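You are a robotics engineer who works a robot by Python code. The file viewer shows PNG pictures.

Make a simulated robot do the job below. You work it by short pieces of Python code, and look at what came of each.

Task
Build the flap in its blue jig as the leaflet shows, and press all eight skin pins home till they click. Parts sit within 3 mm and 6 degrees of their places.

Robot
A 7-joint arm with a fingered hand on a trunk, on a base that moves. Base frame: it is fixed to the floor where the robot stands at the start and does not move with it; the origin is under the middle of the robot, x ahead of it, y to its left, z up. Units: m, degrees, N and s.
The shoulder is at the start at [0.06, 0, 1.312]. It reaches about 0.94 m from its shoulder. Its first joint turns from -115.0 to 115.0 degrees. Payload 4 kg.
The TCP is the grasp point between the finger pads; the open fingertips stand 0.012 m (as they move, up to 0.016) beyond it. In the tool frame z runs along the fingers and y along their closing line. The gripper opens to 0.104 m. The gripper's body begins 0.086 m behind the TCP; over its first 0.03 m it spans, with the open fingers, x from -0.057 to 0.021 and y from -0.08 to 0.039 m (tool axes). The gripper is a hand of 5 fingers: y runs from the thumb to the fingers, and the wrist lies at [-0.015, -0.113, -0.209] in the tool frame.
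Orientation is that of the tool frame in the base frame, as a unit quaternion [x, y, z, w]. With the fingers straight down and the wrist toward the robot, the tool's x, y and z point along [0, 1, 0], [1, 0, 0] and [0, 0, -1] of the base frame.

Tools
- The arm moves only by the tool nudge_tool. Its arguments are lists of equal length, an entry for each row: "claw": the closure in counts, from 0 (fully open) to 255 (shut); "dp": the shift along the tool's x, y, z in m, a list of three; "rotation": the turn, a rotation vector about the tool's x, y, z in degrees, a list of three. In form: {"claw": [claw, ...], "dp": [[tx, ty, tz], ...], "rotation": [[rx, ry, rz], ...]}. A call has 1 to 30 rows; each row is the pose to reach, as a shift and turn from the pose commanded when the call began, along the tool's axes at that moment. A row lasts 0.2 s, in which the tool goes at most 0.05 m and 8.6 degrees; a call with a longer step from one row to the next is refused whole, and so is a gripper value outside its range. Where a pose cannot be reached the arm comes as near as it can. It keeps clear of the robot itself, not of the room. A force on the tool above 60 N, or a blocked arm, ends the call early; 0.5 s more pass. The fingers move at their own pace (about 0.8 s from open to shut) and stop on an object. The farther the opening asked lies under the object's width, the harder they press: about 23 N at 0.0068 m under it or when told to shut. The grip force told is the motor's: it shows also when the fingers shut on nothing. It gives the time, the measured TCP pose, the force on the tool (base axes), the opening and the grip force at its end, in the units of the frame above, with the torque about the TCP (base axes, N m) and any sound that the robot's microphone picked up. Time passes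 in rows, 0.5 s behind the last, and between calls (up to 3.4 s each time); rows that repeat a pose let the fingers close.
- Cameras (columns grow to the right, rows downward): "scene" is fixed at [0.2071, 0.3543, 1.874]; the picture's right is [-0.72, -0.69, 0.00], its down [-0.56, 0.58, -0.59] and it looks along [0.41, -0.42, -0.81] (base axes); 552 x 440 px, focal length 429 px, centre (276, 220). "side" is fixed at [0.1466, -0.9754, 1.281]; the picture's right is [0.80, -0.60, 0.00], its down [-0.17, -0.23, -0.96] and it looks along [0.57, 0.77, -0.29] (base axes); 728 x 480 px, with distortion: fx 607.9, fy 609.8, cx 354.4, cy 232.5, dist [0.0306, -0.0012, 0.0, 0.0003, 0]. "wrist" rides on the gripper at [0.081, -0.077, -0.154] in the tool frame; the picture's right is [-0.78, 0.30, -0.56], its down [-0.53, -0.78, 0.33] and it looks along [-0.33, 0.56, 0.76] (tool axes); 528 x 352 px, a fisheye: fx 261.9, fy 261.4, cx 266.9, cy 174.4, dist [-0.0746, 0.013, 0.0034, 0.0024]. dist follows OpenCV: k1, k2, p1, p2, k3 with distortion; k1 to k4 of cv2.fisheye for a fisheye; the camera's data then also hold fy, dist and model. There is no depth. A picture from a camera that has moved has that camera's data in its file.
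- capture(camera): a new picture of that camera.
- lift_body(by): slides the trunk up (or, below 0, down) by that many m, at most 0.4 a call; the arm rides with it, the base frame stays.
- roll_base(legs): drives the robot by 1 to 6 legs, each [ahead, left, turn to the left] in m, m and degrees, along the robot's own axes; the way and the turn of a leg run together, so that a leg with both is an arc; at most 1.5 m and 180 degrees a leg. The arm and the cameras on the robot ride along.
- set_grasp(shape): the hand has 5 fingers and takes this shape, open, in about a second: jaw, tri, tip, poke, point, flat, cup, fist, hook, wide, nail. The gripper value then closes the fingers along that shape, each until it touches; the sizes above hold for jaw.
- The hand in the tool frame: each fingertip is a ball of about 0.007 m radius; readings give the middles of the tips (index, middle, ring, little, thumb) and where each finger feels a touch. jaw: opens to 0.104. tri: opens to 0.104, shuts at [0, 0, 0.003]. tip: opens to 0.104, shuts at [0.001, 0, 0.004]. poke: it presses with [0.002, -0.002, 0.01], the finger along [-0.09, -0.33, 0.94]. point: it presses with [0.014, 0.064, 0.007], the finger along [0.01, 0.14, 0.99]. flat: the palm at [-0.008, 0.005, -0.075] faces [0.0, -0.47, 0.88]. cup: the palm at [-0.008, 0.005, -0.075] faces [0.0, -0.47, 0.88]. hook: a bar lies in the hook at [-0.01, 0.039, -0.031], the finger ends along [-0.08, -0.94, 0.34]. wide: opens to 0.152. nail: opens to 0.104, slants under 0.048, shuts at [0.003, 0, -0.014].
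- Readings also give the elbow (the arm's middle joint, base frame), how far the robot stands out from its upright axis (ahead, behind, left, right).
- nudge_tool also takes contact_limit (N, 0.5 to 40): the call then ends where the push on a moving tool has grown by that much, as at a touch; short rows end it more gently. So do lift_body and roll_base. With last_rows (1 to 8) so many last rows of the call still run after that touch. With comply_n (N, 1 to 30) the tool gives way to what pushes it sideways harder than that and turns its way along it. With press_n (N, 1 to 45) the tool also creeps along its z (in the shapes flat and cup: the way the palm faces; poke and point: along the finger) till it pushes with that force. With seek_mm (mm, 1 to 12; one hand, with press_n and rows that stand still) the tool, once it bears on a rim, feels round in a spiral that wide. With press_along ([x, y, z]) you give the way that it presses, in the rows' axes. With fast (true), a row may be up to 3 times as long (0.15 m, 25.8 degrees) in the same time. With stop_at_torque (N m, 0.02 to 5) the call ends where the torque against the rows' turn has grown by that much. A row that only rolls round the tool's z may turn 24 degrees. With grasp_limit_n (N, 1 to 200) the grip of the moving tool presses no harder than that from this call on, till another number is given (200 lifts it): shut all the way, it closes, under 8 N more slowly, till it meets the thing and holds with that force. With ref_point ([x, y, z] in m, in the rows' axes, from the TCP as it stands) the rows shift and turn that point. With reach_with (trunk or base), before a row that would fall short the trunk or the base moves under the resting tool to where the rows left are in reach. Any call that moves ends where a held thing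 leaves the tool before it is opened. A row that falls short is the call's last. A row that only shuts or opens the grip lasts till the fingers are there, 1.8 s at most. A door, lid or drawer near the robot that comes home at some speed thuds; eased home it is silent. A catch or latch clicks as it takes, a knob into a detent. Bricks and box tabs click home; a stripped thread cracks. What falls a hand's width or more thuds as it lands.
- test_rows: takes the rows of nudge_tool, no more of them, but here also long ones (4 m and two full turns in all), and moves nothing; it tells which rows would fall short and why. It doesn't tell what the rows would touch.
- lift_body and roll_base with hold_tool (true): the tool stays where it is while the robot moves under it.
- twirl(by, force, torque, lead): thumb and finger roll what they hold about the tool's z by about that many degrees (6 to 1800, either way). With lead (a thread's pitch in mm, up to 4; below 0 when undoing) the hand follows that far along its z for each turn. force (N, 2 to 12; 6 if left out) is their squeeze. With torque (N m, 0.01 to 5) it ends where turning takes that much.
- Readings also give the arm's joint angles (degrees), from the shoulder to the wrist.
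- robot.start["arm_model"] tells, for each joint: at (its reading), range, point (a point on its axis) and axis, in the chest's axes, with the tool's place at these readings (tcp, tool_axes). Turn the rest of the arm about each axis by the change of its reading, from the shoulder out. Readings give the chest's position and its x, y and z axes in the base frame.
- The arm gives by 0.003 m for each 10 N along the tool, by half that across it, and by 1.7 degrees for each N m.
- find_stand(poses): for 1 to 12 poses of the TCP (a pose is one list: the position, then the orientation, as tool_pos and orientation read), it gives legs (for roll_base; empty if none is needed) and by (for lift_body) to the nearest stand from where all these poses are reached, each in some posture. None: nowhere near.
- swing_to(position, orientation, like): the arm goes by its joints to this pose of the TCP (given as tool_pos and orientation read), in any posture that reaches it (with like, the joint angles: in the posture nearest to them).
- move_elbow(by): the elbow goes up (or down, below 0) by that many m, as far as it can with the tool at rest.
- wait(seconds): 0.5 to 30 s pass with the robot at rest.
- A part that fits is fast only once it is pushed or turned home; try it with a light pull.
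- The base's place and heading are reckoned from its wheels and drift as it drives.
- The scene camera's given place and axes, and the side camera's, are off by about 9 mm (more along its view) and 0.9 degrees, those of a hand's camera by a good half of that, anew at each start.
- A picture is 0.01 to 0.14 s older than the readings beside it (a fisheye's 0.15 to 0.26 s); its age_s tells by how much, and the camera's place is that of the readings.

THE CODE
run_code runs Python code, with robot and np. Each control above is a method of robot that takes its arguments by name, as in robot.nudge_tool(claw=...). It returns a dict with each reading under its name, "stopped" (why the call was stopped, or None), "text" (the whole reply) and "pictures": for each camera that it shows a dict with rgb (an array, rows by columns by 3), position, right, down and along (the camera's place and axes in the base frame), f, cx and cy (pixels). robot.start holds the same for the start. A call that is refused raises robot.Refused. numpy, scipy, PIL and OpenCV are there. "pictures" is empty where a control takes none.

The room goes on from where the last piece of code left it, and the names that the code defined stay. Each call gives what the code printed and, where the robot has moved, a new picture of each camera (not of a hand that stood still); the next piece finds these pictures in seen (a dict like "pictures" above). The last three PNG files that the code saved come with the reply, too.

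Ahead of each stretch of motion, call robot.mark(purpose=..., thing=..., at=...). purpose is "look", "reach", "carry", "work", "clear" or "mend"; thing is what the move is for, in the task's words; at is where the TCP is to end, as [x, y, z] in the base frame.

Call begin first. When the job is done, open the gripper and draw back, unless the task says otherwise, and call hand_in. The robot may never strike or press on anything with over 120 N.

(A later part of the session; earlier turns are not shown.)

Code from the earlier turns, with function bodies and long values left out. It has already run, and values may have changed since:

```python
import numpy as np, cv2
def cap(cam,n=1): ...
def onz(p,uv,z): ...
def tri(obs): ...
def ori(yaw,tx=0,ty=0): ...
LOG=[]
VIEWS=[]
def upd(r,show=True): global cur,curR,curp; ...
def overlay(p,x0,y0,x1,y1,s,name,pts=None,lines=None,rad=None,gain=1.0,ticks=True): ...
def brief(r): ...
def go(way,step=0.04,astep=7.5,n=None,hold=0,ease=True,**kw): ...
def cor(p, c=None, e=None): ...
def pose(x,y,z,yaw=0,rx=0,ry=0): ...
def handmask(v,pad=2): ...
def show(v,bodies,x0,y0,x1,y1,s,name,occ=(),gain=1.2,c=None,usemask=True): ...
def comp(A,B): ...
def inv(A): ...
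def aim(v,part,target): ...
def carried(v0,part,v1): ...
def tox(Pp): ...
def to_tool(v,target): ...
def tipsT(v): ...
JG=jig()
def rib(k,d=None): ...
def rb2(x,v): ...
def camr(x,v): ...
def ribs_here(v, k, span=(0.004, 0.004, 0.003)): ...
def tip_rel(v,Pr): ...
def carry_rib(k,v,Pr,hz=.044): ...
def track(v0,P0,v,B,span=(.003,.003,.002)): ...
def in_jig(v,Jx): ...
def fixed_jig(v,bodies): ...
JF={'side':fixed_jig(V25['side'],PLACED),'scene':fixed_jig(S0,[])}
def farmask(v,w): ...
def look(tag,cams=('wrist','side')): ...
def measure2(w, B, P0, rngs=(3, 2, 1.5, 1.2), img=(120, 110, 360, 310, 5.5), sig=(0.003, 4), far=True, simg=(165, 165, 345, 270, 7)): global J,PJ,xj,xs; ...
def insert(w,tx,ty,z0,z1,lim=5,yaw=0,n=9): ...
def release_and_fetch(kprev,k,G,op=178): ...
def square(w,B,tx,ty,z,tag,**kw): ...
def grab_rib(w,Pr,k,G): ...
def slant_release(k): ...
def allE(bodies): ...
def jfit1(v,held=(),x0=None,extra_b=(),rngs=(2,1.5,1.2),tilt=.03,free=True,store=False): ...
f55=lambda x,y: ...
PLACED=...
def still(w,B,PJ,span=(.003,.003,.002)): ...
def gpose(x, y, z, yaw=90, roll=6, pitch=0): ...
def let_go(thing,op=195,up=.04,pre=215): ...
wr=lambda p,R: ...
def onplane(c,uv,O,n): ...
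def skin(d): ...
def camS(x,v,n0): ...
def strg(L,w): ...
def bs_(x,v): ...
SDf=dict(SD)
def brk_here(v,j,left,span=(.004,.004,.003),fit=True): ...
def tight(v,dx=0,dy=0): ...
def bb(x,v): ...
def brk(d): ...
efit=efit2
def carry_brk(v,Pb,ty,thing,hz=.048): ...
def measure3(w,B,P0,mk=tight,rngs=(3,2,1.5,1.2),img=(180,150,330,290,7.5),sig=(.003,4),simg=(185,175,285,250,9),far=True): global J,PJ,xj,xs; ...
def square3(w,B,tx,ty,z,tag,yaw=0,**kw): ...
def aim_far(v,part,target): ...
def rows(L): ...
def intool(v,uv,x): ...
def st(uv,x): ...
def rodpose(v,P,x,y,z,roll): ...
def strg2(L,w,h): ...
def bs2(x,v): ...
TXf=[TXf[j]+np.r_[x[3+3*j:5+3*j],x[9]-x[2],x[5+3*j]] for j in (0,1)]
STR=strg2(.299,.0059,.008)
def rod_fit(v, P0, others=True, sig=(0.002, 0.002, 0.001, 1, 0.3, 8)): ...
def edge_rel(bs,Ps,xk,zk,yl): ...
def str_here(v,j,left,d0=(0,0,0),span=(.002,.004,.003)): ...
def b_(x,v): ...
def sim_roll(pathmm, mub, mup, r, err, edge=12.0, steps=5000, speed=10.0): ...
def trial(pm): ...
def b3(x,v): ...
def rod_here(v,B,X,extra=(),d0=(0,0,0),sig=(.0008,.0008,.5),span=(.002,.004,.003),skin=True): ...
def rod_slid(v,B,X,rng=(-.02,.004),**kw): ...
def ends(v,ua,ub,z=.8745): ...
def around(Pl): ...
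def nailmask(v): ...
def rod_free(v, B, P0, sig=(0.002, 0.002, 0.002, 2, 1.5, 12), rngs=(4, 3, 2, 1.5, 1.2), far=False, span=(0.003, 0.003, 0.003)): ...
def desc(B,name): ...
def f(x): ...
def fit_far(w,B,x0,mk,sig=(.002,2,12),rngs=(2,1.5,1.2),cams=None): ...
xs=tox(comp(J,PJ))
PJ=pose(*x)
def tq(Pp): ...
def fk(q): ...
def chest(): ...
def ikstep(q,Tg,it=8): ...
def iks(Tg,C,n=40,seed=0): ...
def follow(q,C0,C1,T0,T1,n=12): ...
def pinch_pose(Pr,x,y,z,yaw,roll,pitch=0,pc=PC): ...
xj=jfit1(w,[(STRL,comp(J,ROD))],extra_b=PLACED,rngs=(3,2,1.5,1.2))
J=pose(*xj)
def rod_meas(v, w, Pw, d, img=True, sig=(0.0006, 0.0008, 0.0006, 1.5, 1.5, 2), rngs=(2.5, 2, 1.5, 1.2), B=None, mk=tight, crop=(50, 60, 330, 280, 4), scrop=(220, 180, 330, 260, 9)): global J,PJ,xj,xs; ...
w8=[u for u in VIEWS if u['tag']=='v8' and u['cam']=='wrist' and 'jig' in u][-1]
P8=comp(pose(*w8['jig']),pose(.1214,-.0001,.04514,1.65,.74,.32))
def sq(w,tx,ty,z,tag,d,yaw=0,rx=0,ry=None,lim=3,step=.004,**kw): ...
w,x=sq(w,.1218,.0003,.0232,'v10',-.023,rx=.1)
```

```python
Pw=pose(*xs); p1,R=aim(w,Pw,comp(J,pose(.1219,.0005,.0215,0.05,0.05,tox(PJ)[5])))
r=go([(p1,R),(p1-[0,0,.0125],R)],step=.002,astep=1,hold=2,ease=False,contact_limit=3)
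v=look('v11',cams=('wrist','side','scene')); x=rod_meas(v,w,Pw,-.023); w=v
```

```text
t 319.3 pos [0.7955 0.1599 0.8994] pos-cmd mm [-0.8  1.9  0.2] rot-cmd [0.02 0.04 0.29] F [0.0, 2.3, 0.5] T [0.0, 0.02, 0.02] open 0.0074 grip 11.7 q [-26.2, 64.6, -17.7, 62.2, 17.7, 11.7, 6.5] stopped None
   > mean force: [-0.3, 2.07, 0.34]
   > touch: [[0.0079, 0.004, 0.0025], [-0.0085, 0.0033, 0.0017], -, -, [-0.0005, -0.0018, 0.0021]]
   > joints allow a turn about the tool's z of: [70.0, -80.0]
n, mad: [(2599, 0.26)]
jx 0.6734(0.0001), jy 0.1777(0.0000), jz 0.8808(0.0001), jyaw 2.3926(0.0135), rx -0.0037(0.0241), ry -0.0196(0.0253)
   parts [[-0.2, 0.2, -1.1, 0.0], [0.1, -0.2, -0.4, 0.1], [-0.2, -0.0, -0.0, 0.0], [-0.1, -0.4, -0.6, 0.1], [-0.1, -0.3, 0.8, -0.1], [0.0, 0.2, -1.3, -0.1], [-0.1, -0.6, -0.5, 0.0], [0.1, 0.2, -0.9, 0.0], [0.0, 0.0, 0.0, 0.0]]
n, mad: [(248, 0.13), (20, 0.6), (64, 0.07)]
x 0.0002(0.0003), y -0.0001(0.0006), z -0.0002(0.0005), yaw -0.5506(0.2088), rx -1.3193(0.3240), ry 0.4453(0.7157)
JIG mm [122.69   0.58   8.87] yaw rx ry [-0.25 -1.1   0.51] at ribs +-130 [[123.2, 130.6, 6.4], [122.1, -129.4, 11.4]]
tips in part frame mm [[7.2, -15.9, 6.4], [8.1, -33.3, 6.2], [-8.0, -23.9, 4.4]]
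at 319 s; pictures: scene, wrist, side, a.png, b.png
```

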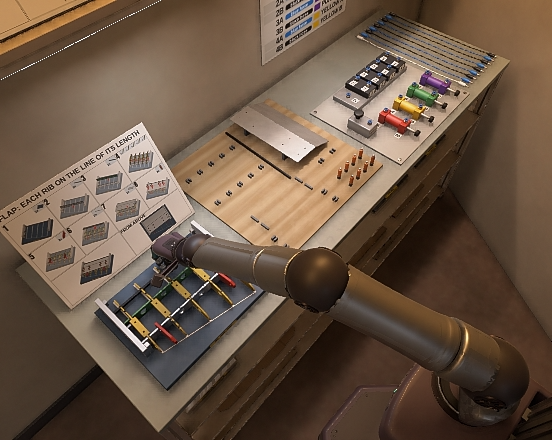

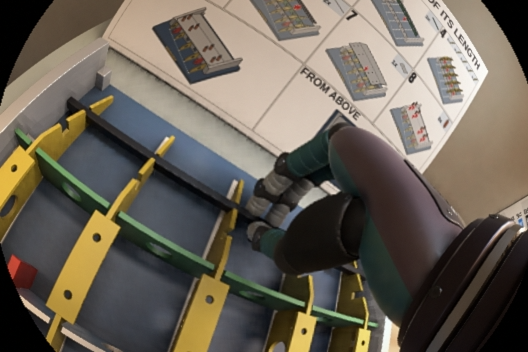

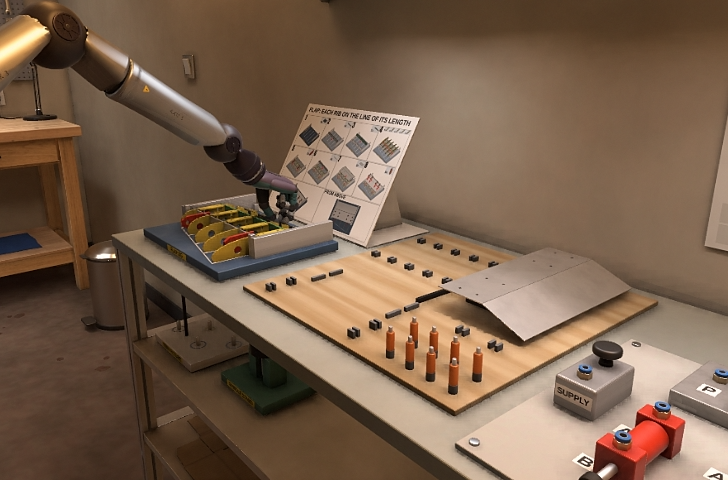

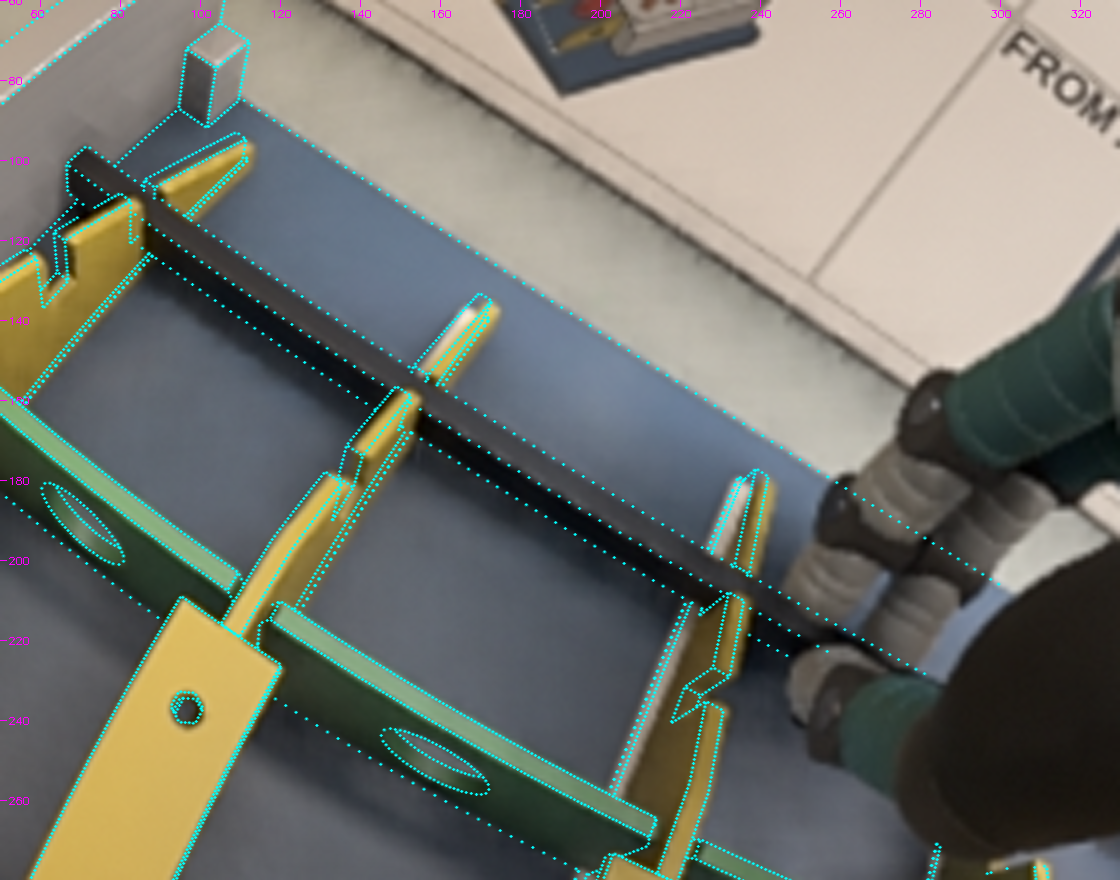

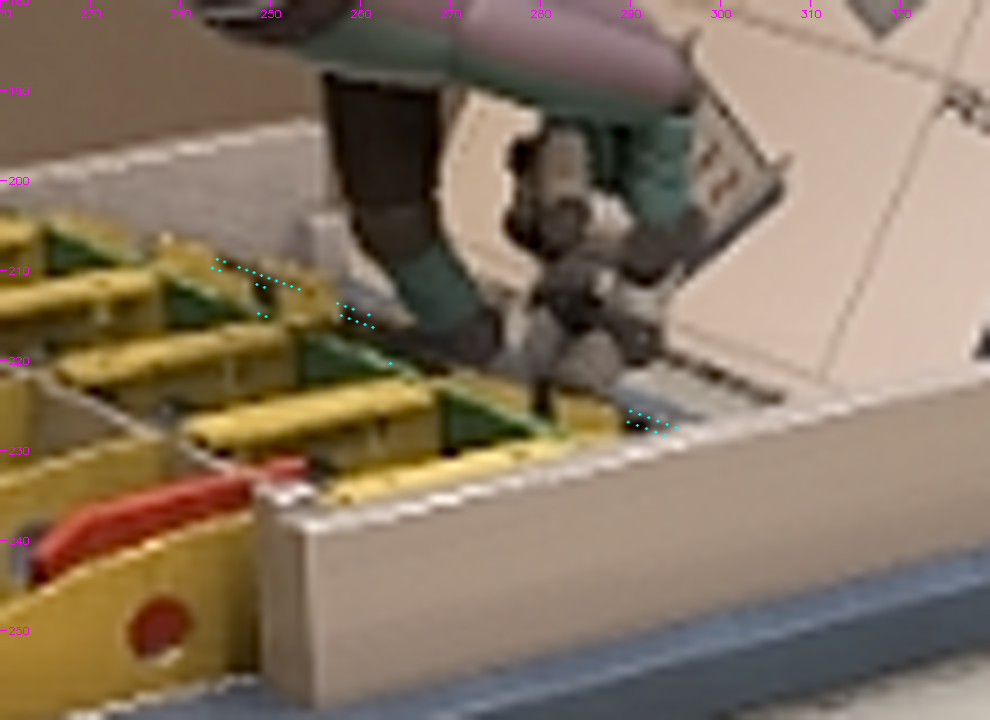

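```python
let_go('black stringer',op=218,up=.065,pre=230)
w=look('v12',cams=('wrist','side','scene'))
xj=jfit1(w,[(STR,comp(J,pose(.1216,0,.0088)))],extra_b=PLACED,rngs=(3,2,1.5,1.2)); J=pose(*xj)
x,cams,occ=fit_far(w,STR,np.r_[.1218,0,.0088,0,0,0],handmask,sig=(.0015,.7,3),rngs=(3,2,1.5,1.2)); print(np.round(x*[1e3,1e3,1e3,1,1,1],2))
overlay(w,60,110,380,330,3.6,'a.png',gain=1.3); overlay(w['far'][1],100,210,250,340,7,'b.png',gain=1.3)
```

```text
t 321.7 pos [0.7955 0.1587 0.9633] pos-cmd mm [-0.8  0.7 -0.9] rot-cmd [-0.06 -0.04  0.36] F [1.1, -0.8, 0.4] T [0.02, -0.01, -0.02] open 0.0136 grip 0.1 q [-27.2, 58.2, -19.4, 62.9, 16.7, 17.6, 7.0] stopped None
   > joints allow a turn about the tool's z of: [70.0, -80.0]
n, mad: [(2735, 0.27)]
jx 0.6717(0.0001), jy 0.1789(0.0000), jz 0.8890(0.0001), jyaw 2.4102(0.0145), rx 0.0074(0.0248), ry -0.0405(0.0273)
   parts [[-0.4, 0.2, -1.0, 0.0], [-0.1, -0.2, -0.5, 0.0], [-0.3, 0.0, 0.1, 0.0], [-0.1, 0.4, -1.9, -0.1], [-0.2, -0.8, 0.1, -0.1], [-0.0, -0.2, -0.9, 0.0], [-0.1, 0.4, 0.7, -0.0], [-0.0, 0.1, -0.2, 0.0], [0.0, 0.0, 0.0, 0.0]]
n, mad: [(280, 0.14), (45, 0.33), (105, 0.06)]
x 0.1225(0.0002), y -0.0004(0.0005), z 0.0083(0.0003), yaw 0.0943(0.1352), rx 0.0322(0.2695), ry 1.2051(0.7611)
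[122.51  -0.41   8.32   0.09   0.03   1.21]
at 322 s; pictures: scene, wrist, side, a.png, b.png
```

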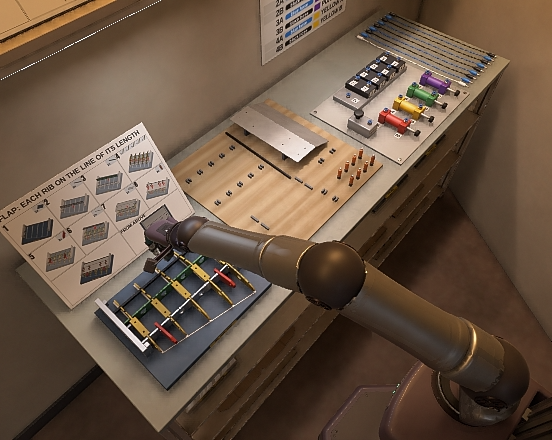

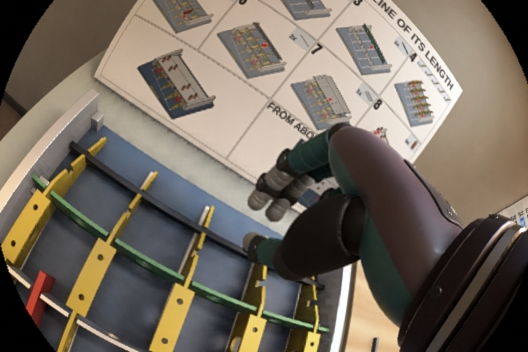

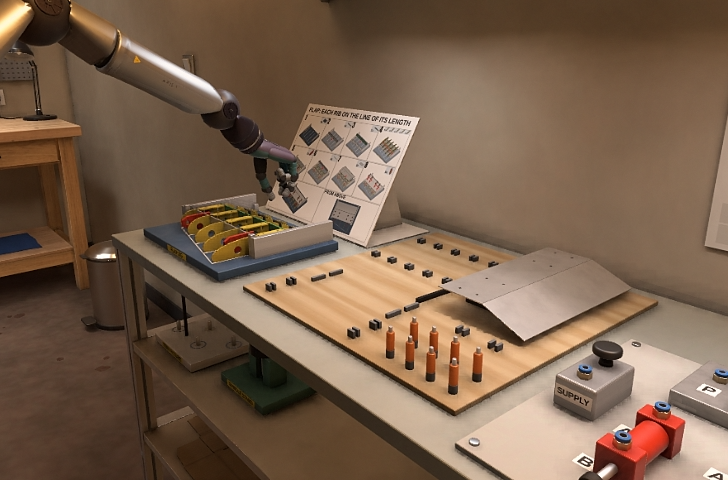

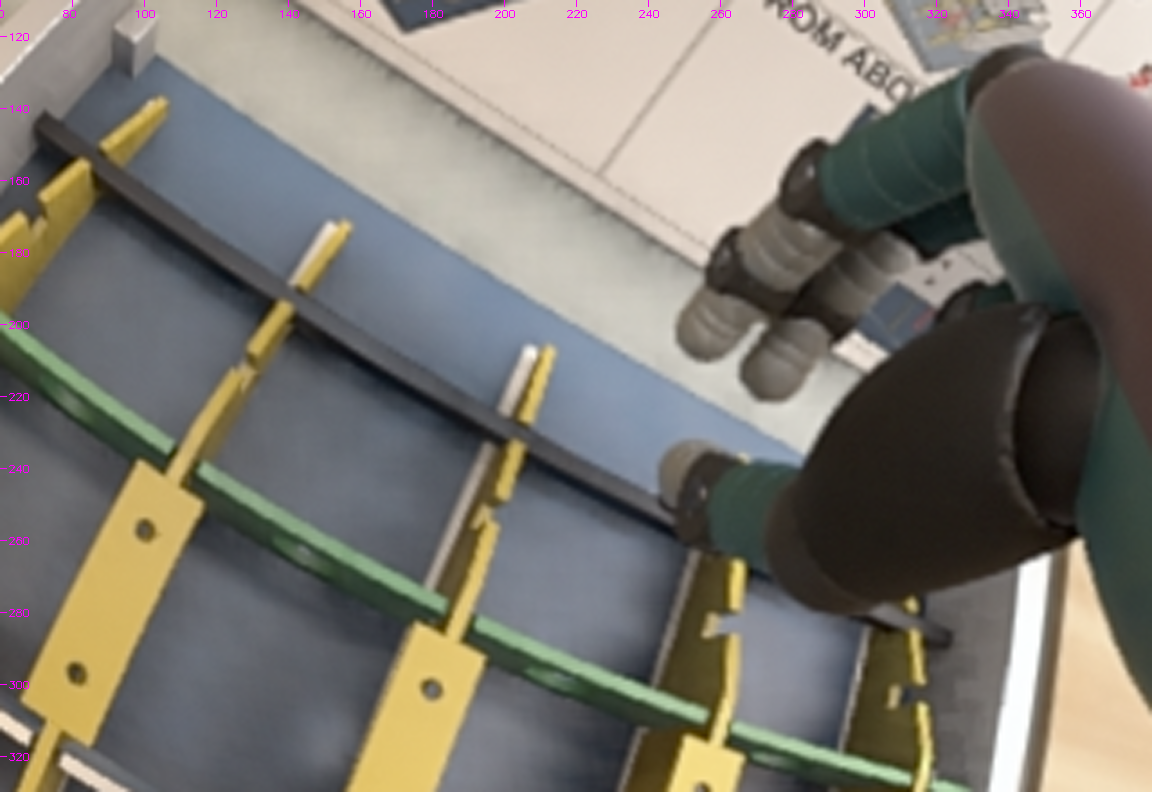

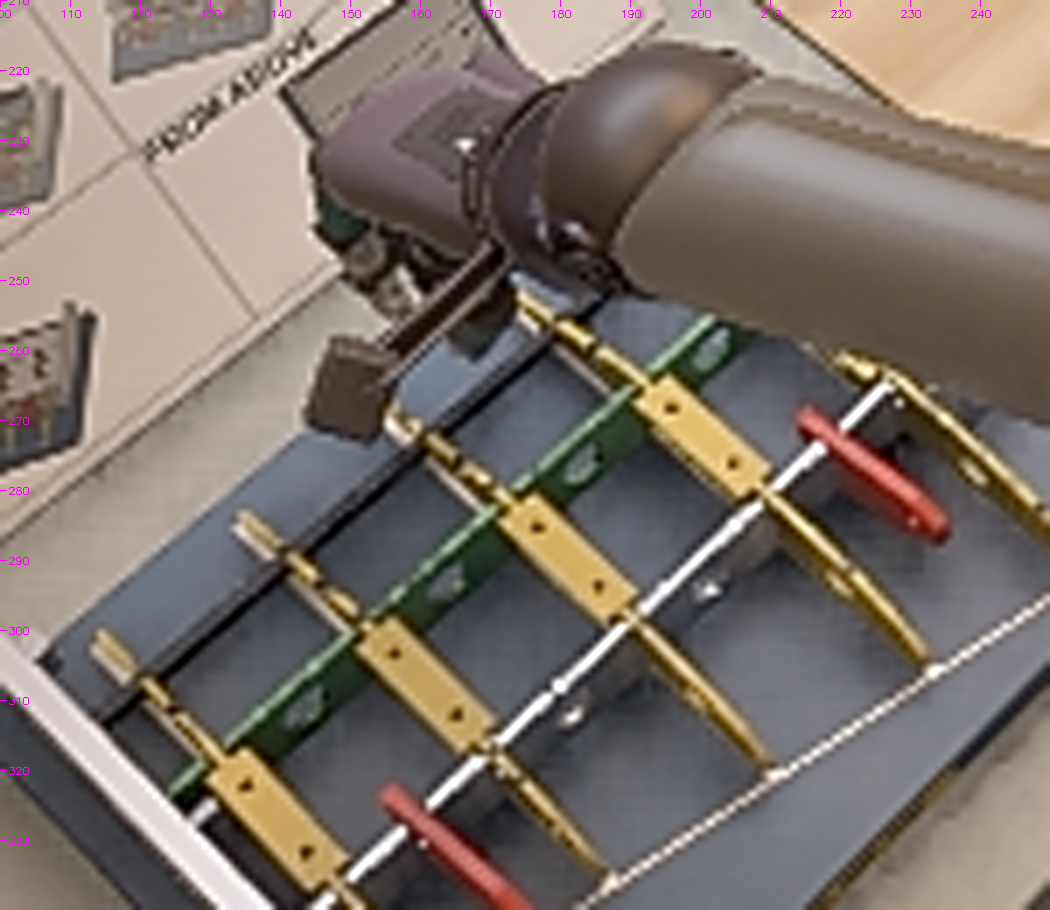

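```python
PLACED.append((STR,pose(.1222,0,.0086)))
for l in LOG:
    if 195<l['clock']<282 and 'tool_pos' in l:
        t=[s for s in l['text'].split('\n') if s.startswith(('touch','mean force'))]
        print(l['clock'],l['shape'],l['tool_pos'],l['opening'],l['grip_force'],np.round(np.array(l['fingertips'])[[0,1,4]]*1e3,1).tolist(),t)
print([(u['tag'],np.round(u['tp'],3).tolist()) for u in VIEWS if u['cam']=='wrist'][-40:])
```

```text
195.6 tri [0.6437, 0.2757, 0.9098] 0.0013 11.1 [[9.7, 6.0, 4.3], [-8.9, 5.7, 4.3], [-0.1, -10.2, 2.9]] ['mean force: [0.28, 0.29, 2.08]', 'touch: [[0.0083, 0.0023, 0.0029], [-0.0081, 0.0011, 0.0033], -, -, [-0.0002, -0.005, 0.0032]]']
198.0 tri [0.6455, 0.2732, 0.9413] 0.0145 0.0 [[8.9, 14.4, 4.4], [-8.0, 15.5, 4.4], [-0.2, -15.8, 2.9]] []
203.7 tri [0.7668, -0.4904, 0.9232] 0.0231 0.1 [[9.4, 19.1, 4.1], [-8.0, 19.1, 3.8], [-0.1, -20.4, 2.2]] ['mean force: [0.0, -0.17, -0.22]']
205.3 tri [0.7616, -0.4885, 0.8985] 0.0229 0.1 [[9.4, 19.1, 4.1], [-7.6, 18.8, 3.6], [-0.1, -20.4, 2.2]] []
207.4 tri [0.7617, -0.4915, 0.8983] 0.0002 10.7 [[8.1, 8.3, 3.9], [-7.7, 7.9, 3.6], [0.2, -7.7, 3.4]] ['mean force: [0.18, -0.56, 0.25]', 'touch: [[0.0077, 0.0035, 0.0045], [-0.0079, 0.0035, 0.0038], -, -, [-0.001, -0.0032, 0.0042]]']
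213.2 tri [0.6565, 0.08, 0.9528] 0.0002 10.9 [[8.1, 8.3, 3.9], [-7.7, 7.9, 3.6], [0.2, -7.7, 3.4]] ['mean force: [0.07, 0.06, -0.7]', 'touch: [[0.0086, 0.0029, 0.0037], [-0.0073, 0.0025, 0.0038], -, -, [0.0008, -0.0031, 0.0039]]']
214.2 tri [0.657, 0.0774, 0.9477] 0.0002 10.5 [[8.1, 8.3, 3.9], [-7.7, 7.9, 3.6], [0.2, -7.7, 3.4]] ['mean force: [-0.17, 0.13, -0.2]', 'touch: [[0.0076, 0.0023, 0.004], [-0.0081, 0.0034, 0.0041], -, -, [-0.0007, -0.0026, 0.0043]]']
217.4 tri [0.6548, 0.078, 0.9092] 0.0002 11.0 [[8.1, 8.3, 3.9], [-7.7, 7.9, 3.6], [0.2, -7.7, 3.4]] ['mean force: [0.91, -0.43, 4.71]', 'touch: [[0.0086, 0.003, 0.004], [-0.0074, 0.003, 0.0035], -, -, [-0.0001, -0.0031, 0.0043]]']
219.5 tri [0.654, 0.0782, 0.9446] 0.0145 0.2 [[8.1, 14.3, 3.6], [-9.1, 13.7, 4.1], [-0.3, -15.9, 3.2]] []
225.2 tri [0.9094, -0.3069, 0.9193] 0.0154 0.1 [[7.9, 14.9, 4.1], [-9.0, 14.5, 3.8], [-0.2, -16.8, 2.2]] ['mean force: [0.34, -0.1, -0.1]']
227.7 tri [0.9346, -0.2599, 0.889] 0.1015 0.1 [[9.4, 58.9, 2.5], [-8.9, 58.7, 3.8], [0.0, -59.5, 2.1]] ['mean force: [0.54, -0.04, -0.01]']
229.7 tri [0.933, -0.2615, 0.8802] 0.1014 0.1 [[9.4, 58.9, 2.5], [-8.9, 58.7, 3.8], [0.0, -59.5, 2.1]] ['touch: [-, [-0.0114, 0.0622, 0.012], -, -, -]']
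230.8 tri [0.9321, -0.2542, 0.8812] 0.1016 0.2 [[9.4, 58.9, 2.5], [-8.9, 58.7, 3.8], [0.0, -59.5, 2.1]] ['touch: [-, [-0.009, 0.0544, 0.0071], -, -, -]']
232.5 tri [0.933, -0.2618, 0.8819] 0.1017 0.1 [[9.4, 58.9, 2.5], [-8.9, 58.7, 3.8], [0.0, -59.5, 2.1]] []
236.9 tri [0.9296, -0.5326, 0.9085] 0.0124 0.1 [[8.7, 13.1, 4.0], [-8.8, 12.3, 4.4], [-0.2, -14.1, 3.0]] ['mean force: [-0.13, 0.1, 0.06]']
238.3 tri [0.9254, -0.5306, 0.8924] 0.0124 0.2 [[8.7, 13.1, 4.0], [-8.8, 12.3, 4.4], [-0.2, -14.1, 3.0]] ['mean force: [-0.04, -0.06, 0.02]']
240.3 tri [0.9252, -0.5328, 0.8827] 0.0124 0.0 [[8.7, 13.1, 4.0], [-8.8, 12.3, 4.4], [0.8, -14.7, 2.8]] ['touch: [-, -, -, -, [0.0041, -0.018, 0.0118]]']
242.2 tri [0.9254, -0.5336, 0.8809] 0.0069 7.1 [[8.5, 7.9, 3.8], [-7.8, 9.1, 2.5], [-0.6, -9.0, 2.1]] ['mean force: [0.05, -0.06, 0.14]', 'touch: [[0.0079, 0.0028, 0.0026], [-0.0085, 0.003, 0.0031], -, -, [0.0013, -0.0034, 0.0033]]']
244.3 tri [0.9208, -0.5337, 0.9209] 0.0 6.0 [[8.5, 4.5, 5.6], [-8.6, 4.4, 4.2], [-0.5, -7.0, 3.1]] ['mean force: [-0.11, 0.46, 0.23]']
245.6 nail [0.9208, -0.5337, 0.9208] 0.0992 0.1 [[2.0, 58.2, 3.4], [-8.9, -5.6, -45.1], [-0.4, -54.7, 2.6]] []
247.8 nail [0.9042, -0.5379, 0.9173] 0.0227 3.7 [[3.3, 16.5, -14.1], [-8.6, -3.9, -48.1], [2.8, -20.7, -16.1]] ['mean force: [0.15, -0.29, -0.23]']
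248.7 tri [0.9042, -0.538, 0.9172] 0.0976 0.0 [[5.8, 55.0, 3.3], [-9.1, 56.1, 5.6], [0.7, -56.4, 3.0]] []
251.9 tri [0.8925, -0.5411, 0.8908] 0.0132 0.2 [[9.5, 13.2, 4.1], [-8.6, 14.3, 3.8], [0.1, -15.9, 3.2]] ['mean force: [0.27, -0.31, 0.08]']
253.8 tri [0.8932, -0.5411, 0.8822] 0.0132 0.1 [[9.5, 13.2, 4.1], [-8.6, 14.3, 3.8], [0.1, -15.9, 3.2]] []
256.1 tri [0.8922, -0.5395, 0.8832] 0.0025 4.7 [[7.8, 4.2, 3.0], [-9.2, 5.4, 3.7], [1.5, -5.8, 1.3]] ['mean force: [0.09, -0.05, 1.89]', 'touch: [-, [-0.0077, 0.003, 0.0093], -, -, [0.002, -0.0043, 0.0077]]']
257.3 tri [0.8822, -0.5401, 0.8845] 0.0025 5.2 [[7.8, 4.2, 3.0], [-9.2, 5.4, 3.7], [0.7, -4.9, 0.9]] ['touch: [-, [-0.008, 0.0026, 0.0095], -, -, [0.0027, -0.0044, 0.0067]]']
258.6 tri [0.8813, -0.5353, 0.886] 0.0084 0.1 [[7.8, 11.8, 4.3], [-9.2, 11.8, 4.3], [-0.5, -12.6, 2.9]] []
260.2 tri [0.8814, -0.5362, 0.8808] 0.0121 0.0 [[7.8, 11.8, 4.3], [-9.2, 11.8, 4.3], [-0.3, -14.8, 2.4]] ['mean force: [-0.37, 0.31, 3.77]', 'touch: [-, -, -, -, [0.003, -0.0157, 0.0118]]']
262.2 tri [0.8813, -0.5365, 0.8831] 0.0031 2.9 [[9.3, 7.3, 3.7], [-8.7, 7.1, 3.6], [0.1, -11.3, 3.1]] ['mean force: [-0.34, 0.38, 5.1]', 'touch: [[0.0075, 0.002, 0.0068], [-0.0094, 0.0031, 0.0067], -, -, [0.0002, -0.0094, 0.0097]]']
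264.0 tri [0.8473, -0.5364, 0.8825] 0.0017 2.9 [[9.3, 7.3, 3.7], [-8.3, 6.8, 3.7], [0.1, -11.3, 3.1]] ['touch: [[0.0099, 0.0034, 0.0062], [-0.0086, 0.0027, 0.0072], -, -, [0.0007, -0.0073, 0.0082]]']
266.6 tri [0.7391, -0.5446, 0.8833] 0.0017 2.8 [[9.9, 8.0, 3.5], [-8.3, 6.8, 3.7], [0.1, -11.3, 3.1]] ['touch: [[0.009, 0.0022, 0.0076], [-0.0081, 0.0033, 0.0085], -, -, [-0.0001, -0.0068, 0.0072]]']
270.6 tri [0.7465, -0.5432, 0.9111] 0.0214 0.2 [[8.9, 18.3, 4.7], [-9.2, 18.4, 3.2], [0.1, -19.1, 3.0]] []
271.5 nail [0.7463, -0.5432, 0.9108] 0.0887 0.1 [[2.3, 57.7, 2.8], [-9.0, -3.8, -45.3], [-0.2, -57.5, 0.3]] []
274.5 nail [0.7489, -0.5444, 0.8832] 0.0165 0.0 [[3.6, 15.3, -13.4], [-9.1, -4.8, -47.8], [2.8, -15.6, -14.8]] ['mean force: [-0.03, 0.19, 0.01]']
275.7 nail [0.7502, -0.5421, 0.868] 0.0165 0.1 [[3.6, 15.3, -13.4], [-9.1, -4.8, -47.8], [2.0, -16.0, -14.7]] []
277.2 nail [0.7507, -0.541, 0.863] 0.0168 0.1 [[3.6, 15.3, -13.4], [-9.1, -4.8, -47.8], [2.3, -16.9, -15.5]] ['mean force: [-0.1, 0.55, 0.56]', 'touch: [[0.0065, 0.0118, -0.0059], -, -, -, [0.0011, -0.0169, -0.0083]]']
279.0 nail [0.7505, -0.5409, 0.8628] 0.0049 4.8 [[3.8, 8.4, -14.7], [-8.3, -3.8, -54.4], [2.8, -11.7, -16.1]] ['mean force: [0.34, 0.77, 3.37]', 'touch: [[0.0018, 0.0036, -0.0098], -, -, -, [0.0019, -0.0072, -0.0106]]']
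280.1 nail [0.7502, -0.5449, 0.8733] 0.0045 5.0 [[4.3, 7.4, -13.3], [-7.8, -3.1, -56.7], [1.9, -13.0, -14.7]] ['mean force: [-0.16, -0.16, -0.6]', 'touch: [[0.0025, 0.0017, -0.0105], -, -, -, [0.0023, -0.0063, -0.0117]]']
[('b7', [0.656, 0.08, 0.953]), ('b8', [0.657, 0.077, 0.948]), ('b9', [0.655, 0.078, 0.909]), ('b10', [0.654, 0.078, 0.945]), ('s0', [0.909, -0.307, 0.919]), ('s1', [0.935, -0.26, 0.889]), ('s2', [0.933, -0.262, 0.88]), ('s3', [0.932, -0.254, 0.881]), ('s4', [0.933, -0.262, 0.882]), ('t0', [0.93, -0.533, 0.908]), ('t1', [0.925, -0.531, 0.892]), ('t2', [0.925, -0.533, 0.883]), ('gs1', [0.925, -0.534, 0.881]), ('t3', [0.921, -0.534, 0.921]), ('n0', [0.904, -0.538, 0.917]), ('u0', [0.892, -0.541, 0.891]), ('u1', [0.892, -0.54, 0.883]), ('u2', [0.882, -0.54, 0.884]), ('u3', [0.881, -0.535, 0.886]), ('u4', [0.881, -0.536, 0.883]), ('u5', [0.847, -0.536, 0.882]), ('u6', [0.739, -0.545, 0.883]), ('u7', [0.749, -0.544, 0.883]), ('u8', [0.751, -0.541, 0.863]), ('u9', [0.75, -0.541, 0.863]), ('u10', [0.75, -0.545, 0.873]), ('u11', [0.75, -0.546, 0.904]), ('v1', [0.644, 0.171, 0.926]), ('v1b', [0.644, 0.171, 0.926]), ('v2', [0.645, 0.169, 0.913]), ('v3', [0.63, 0.156, 0.968]), ('v4', [0.604, 0.134, 0.944]), ('v5', [0.639, 0.135, 0.922]), ('v6', [0.639, 0.135, 0.922]), ('v7', [0.792, 0.161, 0.939]), ('v8', [0.795, 0.161, 0.934]), ('v9', [0.798, 0.16, 0.925]), ('v10', [0.795, 0.16, 0.912]), ('v11', [0.796, 0.16, 0.899]), ('v12', [0.796, 0.159, 0.963])]
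at 322 s; pictures: none, as the robot has not moved
```

```python
def VW(tag,cam='wrist'): return [u for u in VIEWS if u['tag']==tag and u['cam']==cam][-1]
s0=VW('s0'); s4=VW('s4')
overlay(s0,0,0,528,352,2.2,'a.png',gain=1.2); overlay(s4,0,0,528,352,2.2,'b.png',gain=1.2)
sd_=cap('side',4); sd_['cam']='side'; overlay(sd_,340,230,560,350,5.5,'c.png',gain=1.2)
```

```text
at 322 s; pictures: a.png, b.png, c.png
```

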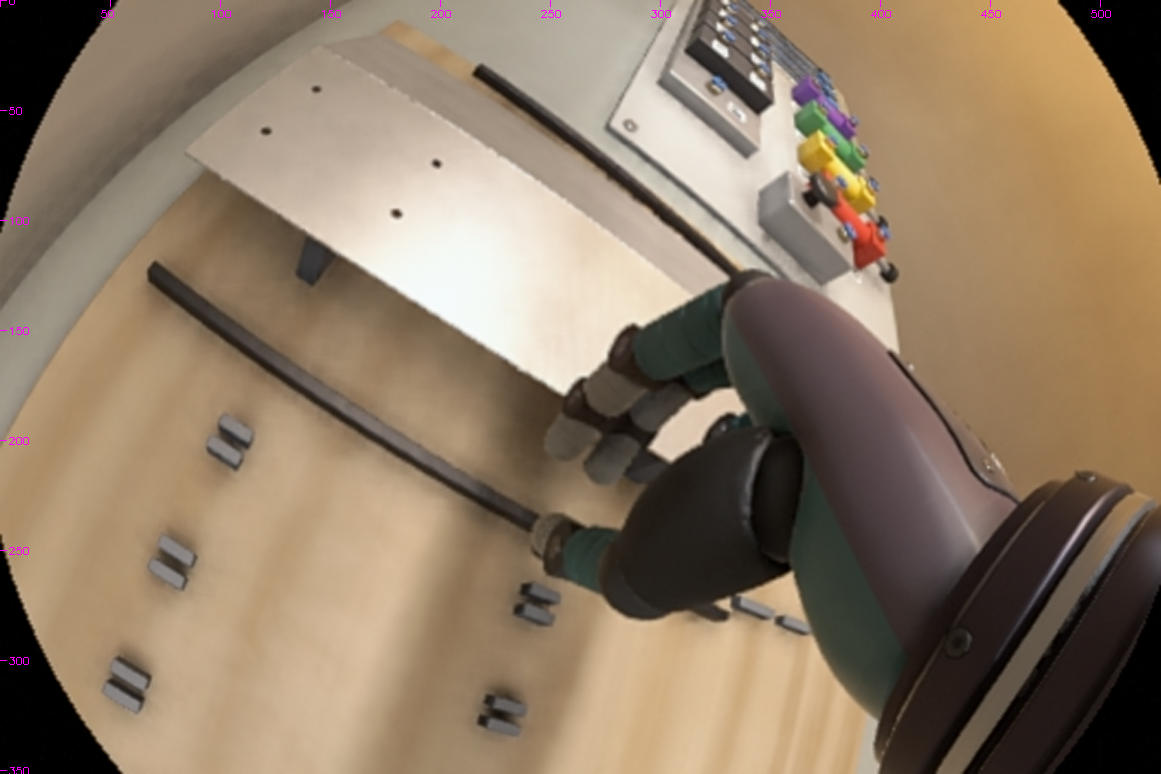

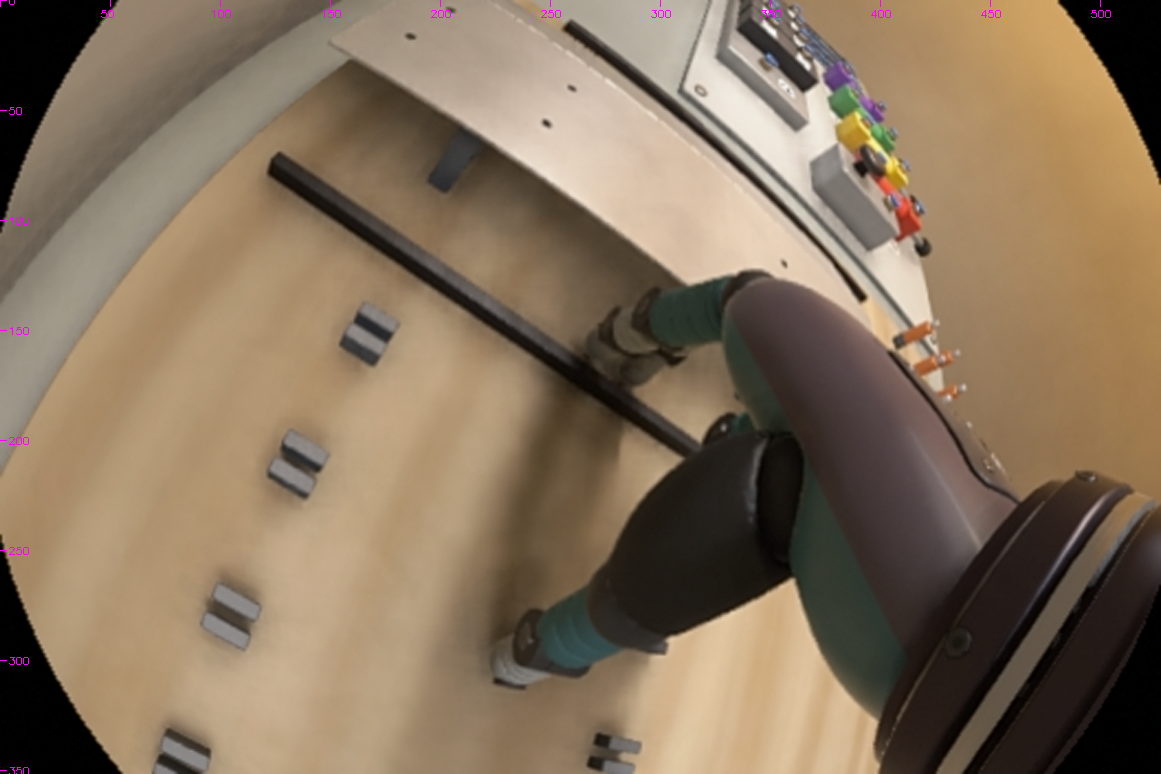

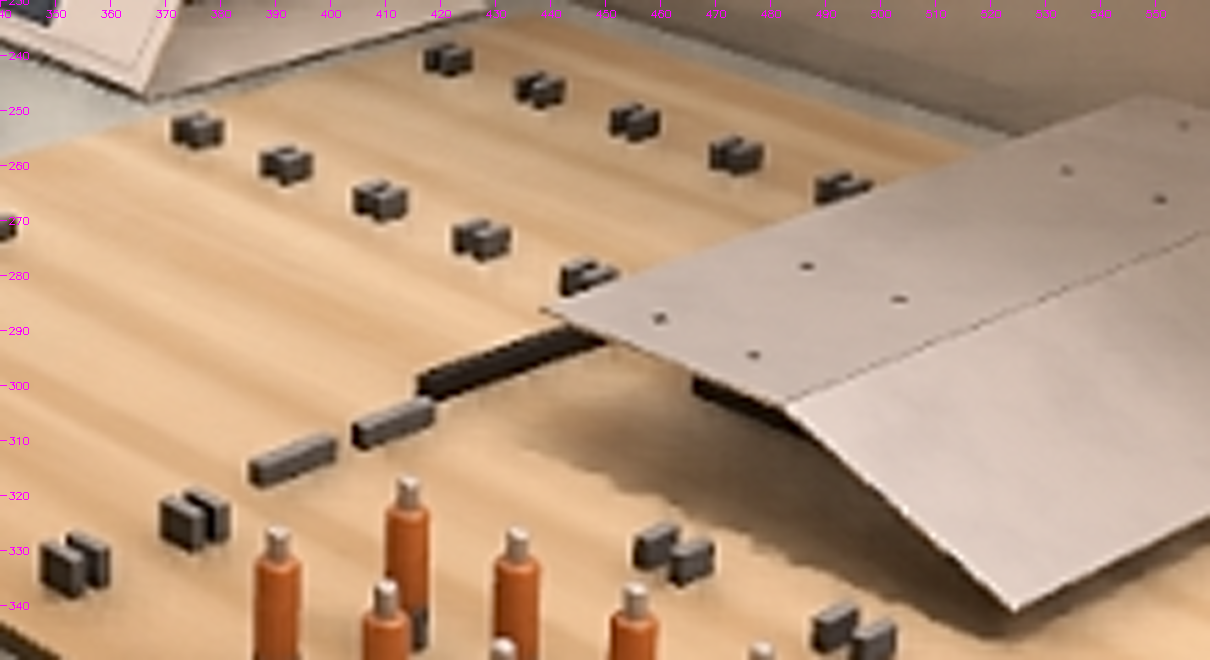

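```python
sc_=cap('scene',4); sc_['cam']='scene'; c=cor(sc_)
print('table edge',onz(c,[[160,431.5],[290,296],[509,61]],.8656))
c0=cor(s0); c4=cor(s4)
def trip(a,b): 
    X,e=tri([(c0,a),(c4,b)]); return X,e
for nm,a,b in [('e far 1',(106.5,194.5),(170.5,144.5)),('e far 2',(102,204.5),(165.5,156.5)),('d far 1',(80,249.5),(138,204.5)),('d far 2',(76,259.5),(132,217))]: print(nm,*trip(a,b))
cs2=cor(sd_)
for nm,a,b in [('d near',(228,324.5),(427.5,271.5)),('e near',(244.5,274),(447,278.7))]: print(nm,*tri([(c0,a),(cs2,b)]))
for nm,a,b in [('d far',(78,254.5),(473.5,256.3)),('e far',(104.2,199.5),(493.5,262.7))]: print(nm,*tri([(c0,a),(cs2,b)]))
C0=chest(); print(C0[0],cur['robot x, y, heading'])
sh=np.array([.212,-.28,0]); H=(np.array([.935,-.29,.965]),ori(90.4)); 
q,Q=follow(cur['joint angles'],C0,C0,(curp,curR),(H[0]-sh,H[1]),20); print(np.round(Q[::4]),np.round(Q[-1]))
C1=(C0[0]+sh,C0[1]); q2,Q=follow(q,C1,C1,H,(np.array([.935,-.3086,.881]),ori(90.4))); print(np.round(Q[-1]))
q3,Q=follow(q2,C1,C1,(np.array([.935,-.3086,.881]),ori(90.4)),(np.array([.96,-.253,.884]),ori(69,-5))); print(np.round(Q[-1]))
```

```text
table edge [[ 0.5024  0.4161  0.8656]
 [ 0.5165 -0.0153  0.8656]
 [ 0.5801 -1.3723  0.8656]]
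e far 1 [ 1.0168 -0.2774  0.8802] [array([0.4, 0.8]), array([-0.5, -0.9])]
e far 2 [ 1.0156 -0.2691  0.878 ] [array([0.8, 1.4]), array([-0.9, -1.6])]
d far 1 [ 1.0143 -0.2302  0.8789] [array([0.7, 1.1]), array([-0.9, -1.2])]
d far 2 [ 1.014  -0.2218  0.8772] [array([0.8, 1.2]), array([-1. , -1.4])]
d near [ 0.8857 -0.2303  0.8778] [array([1. , 1.9]), array([1. , 0.4])]
e near [ 0.8878 -0.2779  0.8785] [array([0.7, 1.6]), array([0.9, 0.2])]
d far [ 1.0136 -0.2253  0.8797] [array([0.6, 2.2]), array([ 0.9, -0. ])]
e far [ 1.0162 -0.2728  0.8797] [array([0.3, 1.3]), array([ 0.6, -0.1])]
[ 0.0278 -0.0483  1.1397] [0.0234, -0.0495, -0.3]
[[-22.  57. -12.  64.  16.  16.  -1.   0.]
 [ -2.  55.  13.  67.  12.  18. -29.   0.]
 [ 11.  58.  28.  65.   9.  29. -52.   0.]
 [ 18.  63.  36.  58.   6.  45. -69.   0.]
 [ 20.  67.  39.  49.   3.  63. -84.   0.]] [ 19.  71.  39.  41.   0.  76. -94.   0.]
[ 20.  79.  38.  39.  -1.  72. -99.   0.]
[ 20.  75.  39.  51.   5.  50. -84.   0.]
at 322 s; pictures: none, as the robot has not moved
```

```python
robot.mark(purpose='reach',thing='black stringer',at=[.935,-.3086,.881])
sh=np.array([.205,-.28,0]); Hh=np.array([.933,-.295,.958])
go([(np.array([.755,.09,.968]),ori(35,-3),215),(Hh-sh,ori(90.4,0),222)],step=.035,astep=7.5)
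r=robot.roll_base(legs=[[.2065,-.279,0]]); upd(r,False); cmdp=curp.copy(); cmdR=curR.copy(); brief(r); print(r['robot x, y, heading'])
w=look('x0',cams=('wrist','side','scene'))
Ps,bs=rod_here(w,STR,TXf[0],span=(.004,.006,.004)); print(np.round(tox(Ps),4)); tip_rel(w,Ps); edge_rel(bs,Ps,SDf['x0'],0,[-.02,0,.02])
show(w,bs,0,0,528,352,2.2,'a.png')
```

```text
t 325.7 pos [ 0.7295 -0.0136  0.9563] pos-cmd mm [ 1.5  1.4 -1.7] rot-cmd [ 0.11  0.11 -0.06] F [0.3, 0.5, 0.9] T [0.0, 0.0, -0.05] open 0.0124 grip 0.0 q [18.0, 72.7, 38.4, 37.4, 0.6, 77.6, -94.5] stopped None
   > joints allow a turn about the tool's z of: [210.0, -20.0]
t 328.3 pos [ 0.9425 -0.2948  0.956 ] pos-cmd mm [0. 0. 0.] rot-cmd [0. 0. 0.] F [-0.7, 0.7, 0.3] T [-0.01, -0.02, -0.03] open 0.0124 grip 0.0 q [18.0, 72.7, 38.4, 37.6, 0.6, 77.5, -94.5] stopped None
[0.2393, -0.3301, -0.3]
n, mad: [(664, 0.12)]
shift [-1.1  0.9 -0.6 -0.5  0.4] -0.0 skin [ 0.1 -0.2 -0.1] 0.06
[  0.9335  -0.3073   0.8692 -89.6377   0.       0.    ]
tips in part frame mm [[-24.7, -0.2, 83.5], [-24.8, 16.4, 83.2], [4.4, 7.6, 84.4]]
skin edge in rod frame [[34.8, -11.3, 41.5], [34.2, 8.6, 41.5], [33.5, 28.6, 41.5]]
at 328 s; pictures: scene, wrist, side, a.png
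```

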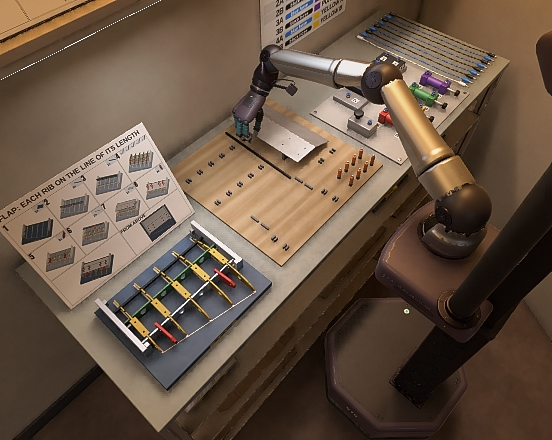

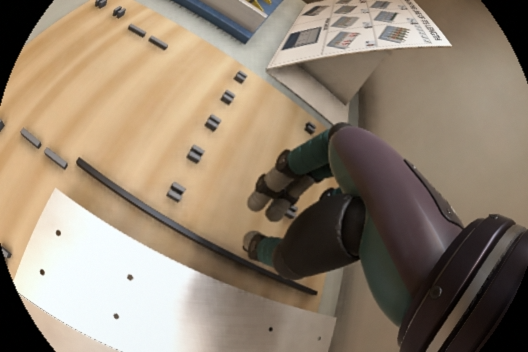

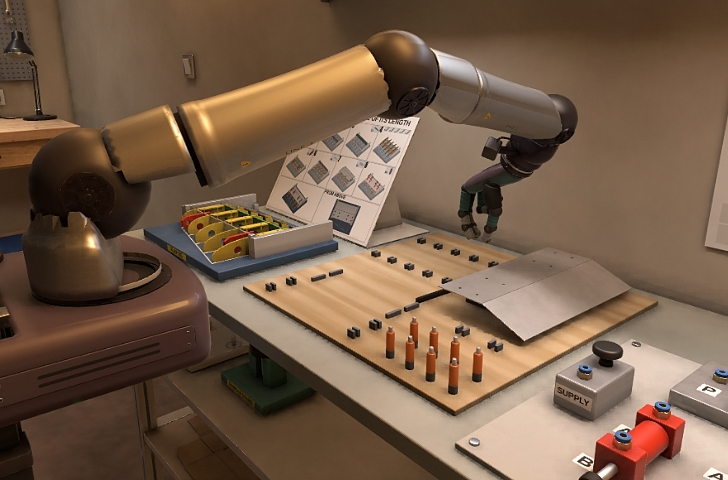

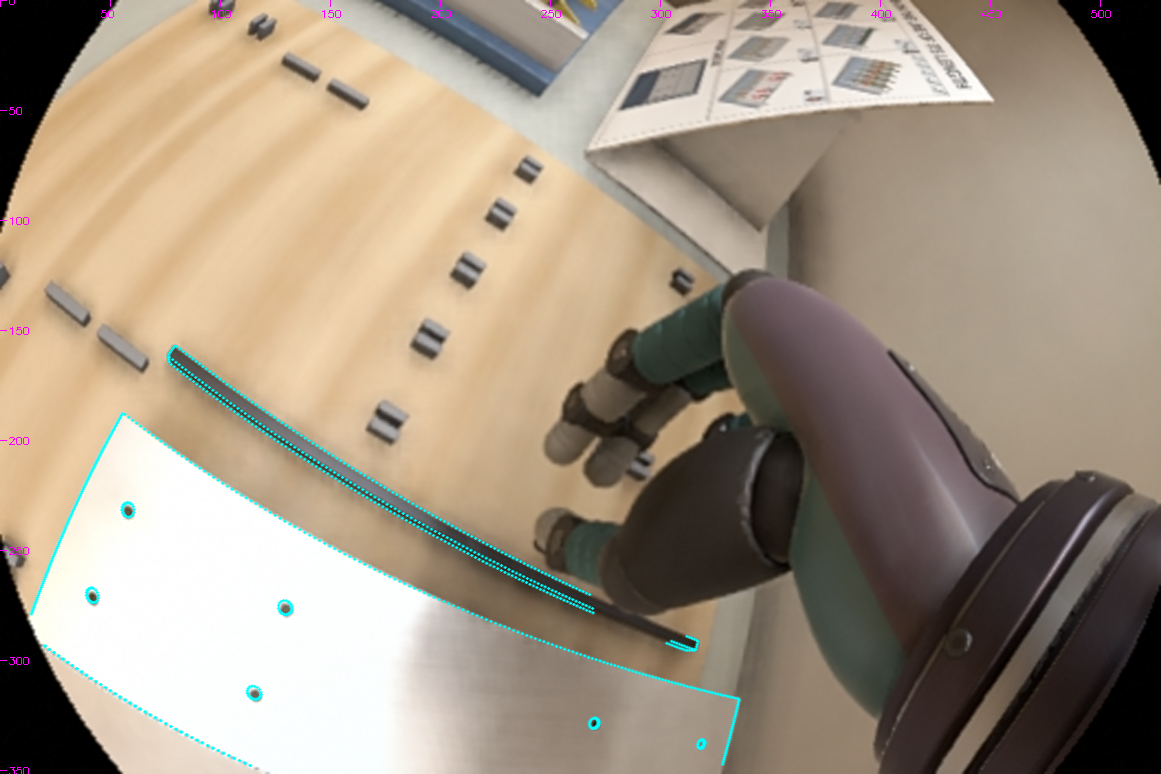

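```python
G=pinch_pose(Ps,-.0008,0,.021,180,-1); p,R=to_tool(w,G)
r=go([(p+[0,.002,.03],R,228),(p,R,229)],step=.014,hold=3,contact_limit=4)
w=look('x1',cams=('wrist','side','scene'))
Ps,bs=rod_here(w,STR,TXf[0],span=(.004,.006,.004)); print(np.round(tox(Ps),4)); Q=tip_rel(w,Ps); print('centre',((Q[0]+Q[1])/4+Q[2]/2)*1e3)
show(w,bs,60,100,360,340,3.8,'a.png',gain=1.3)
```

```text
t 331.6 pos [ 0.9328 -0.3049  0.8933] pos-cmd mm [-1.6 -0.9  0.5] rot-cmd [-0.1   0.11  0.01] F [-0.3, -0.4, 0.0] T [0.04, 0.05, 0.0] open 0.0102 grip 0.1 q [19.5, 76.2, 37.2, 41.7, -0.4, 71.3, -98.0] stopped None
   > mean force: [0.33, 0.23, -0.11]
   > joints allow a turn about the tool's z of: [210.0, -20.0]
n, mad: [(467, 0.09)]
shift [-0.4  2.8 -1.5 -0.4  0.5] 0.05 skin [ 0.1 -0.1 -0.3] 0.13
[  0.9343  -0.3053   0.8683 -89.5831   0.       0.    ]
tips in part frame mm [[-13.4, -8.6, 19.0], [-12.6, 8.4, 19.1], [13.9, -0.8, 19.5]]
centre [ 0.4335 -0.419  19.2936]
at 332 s; pictures: scene, wrist, side, a.png
```

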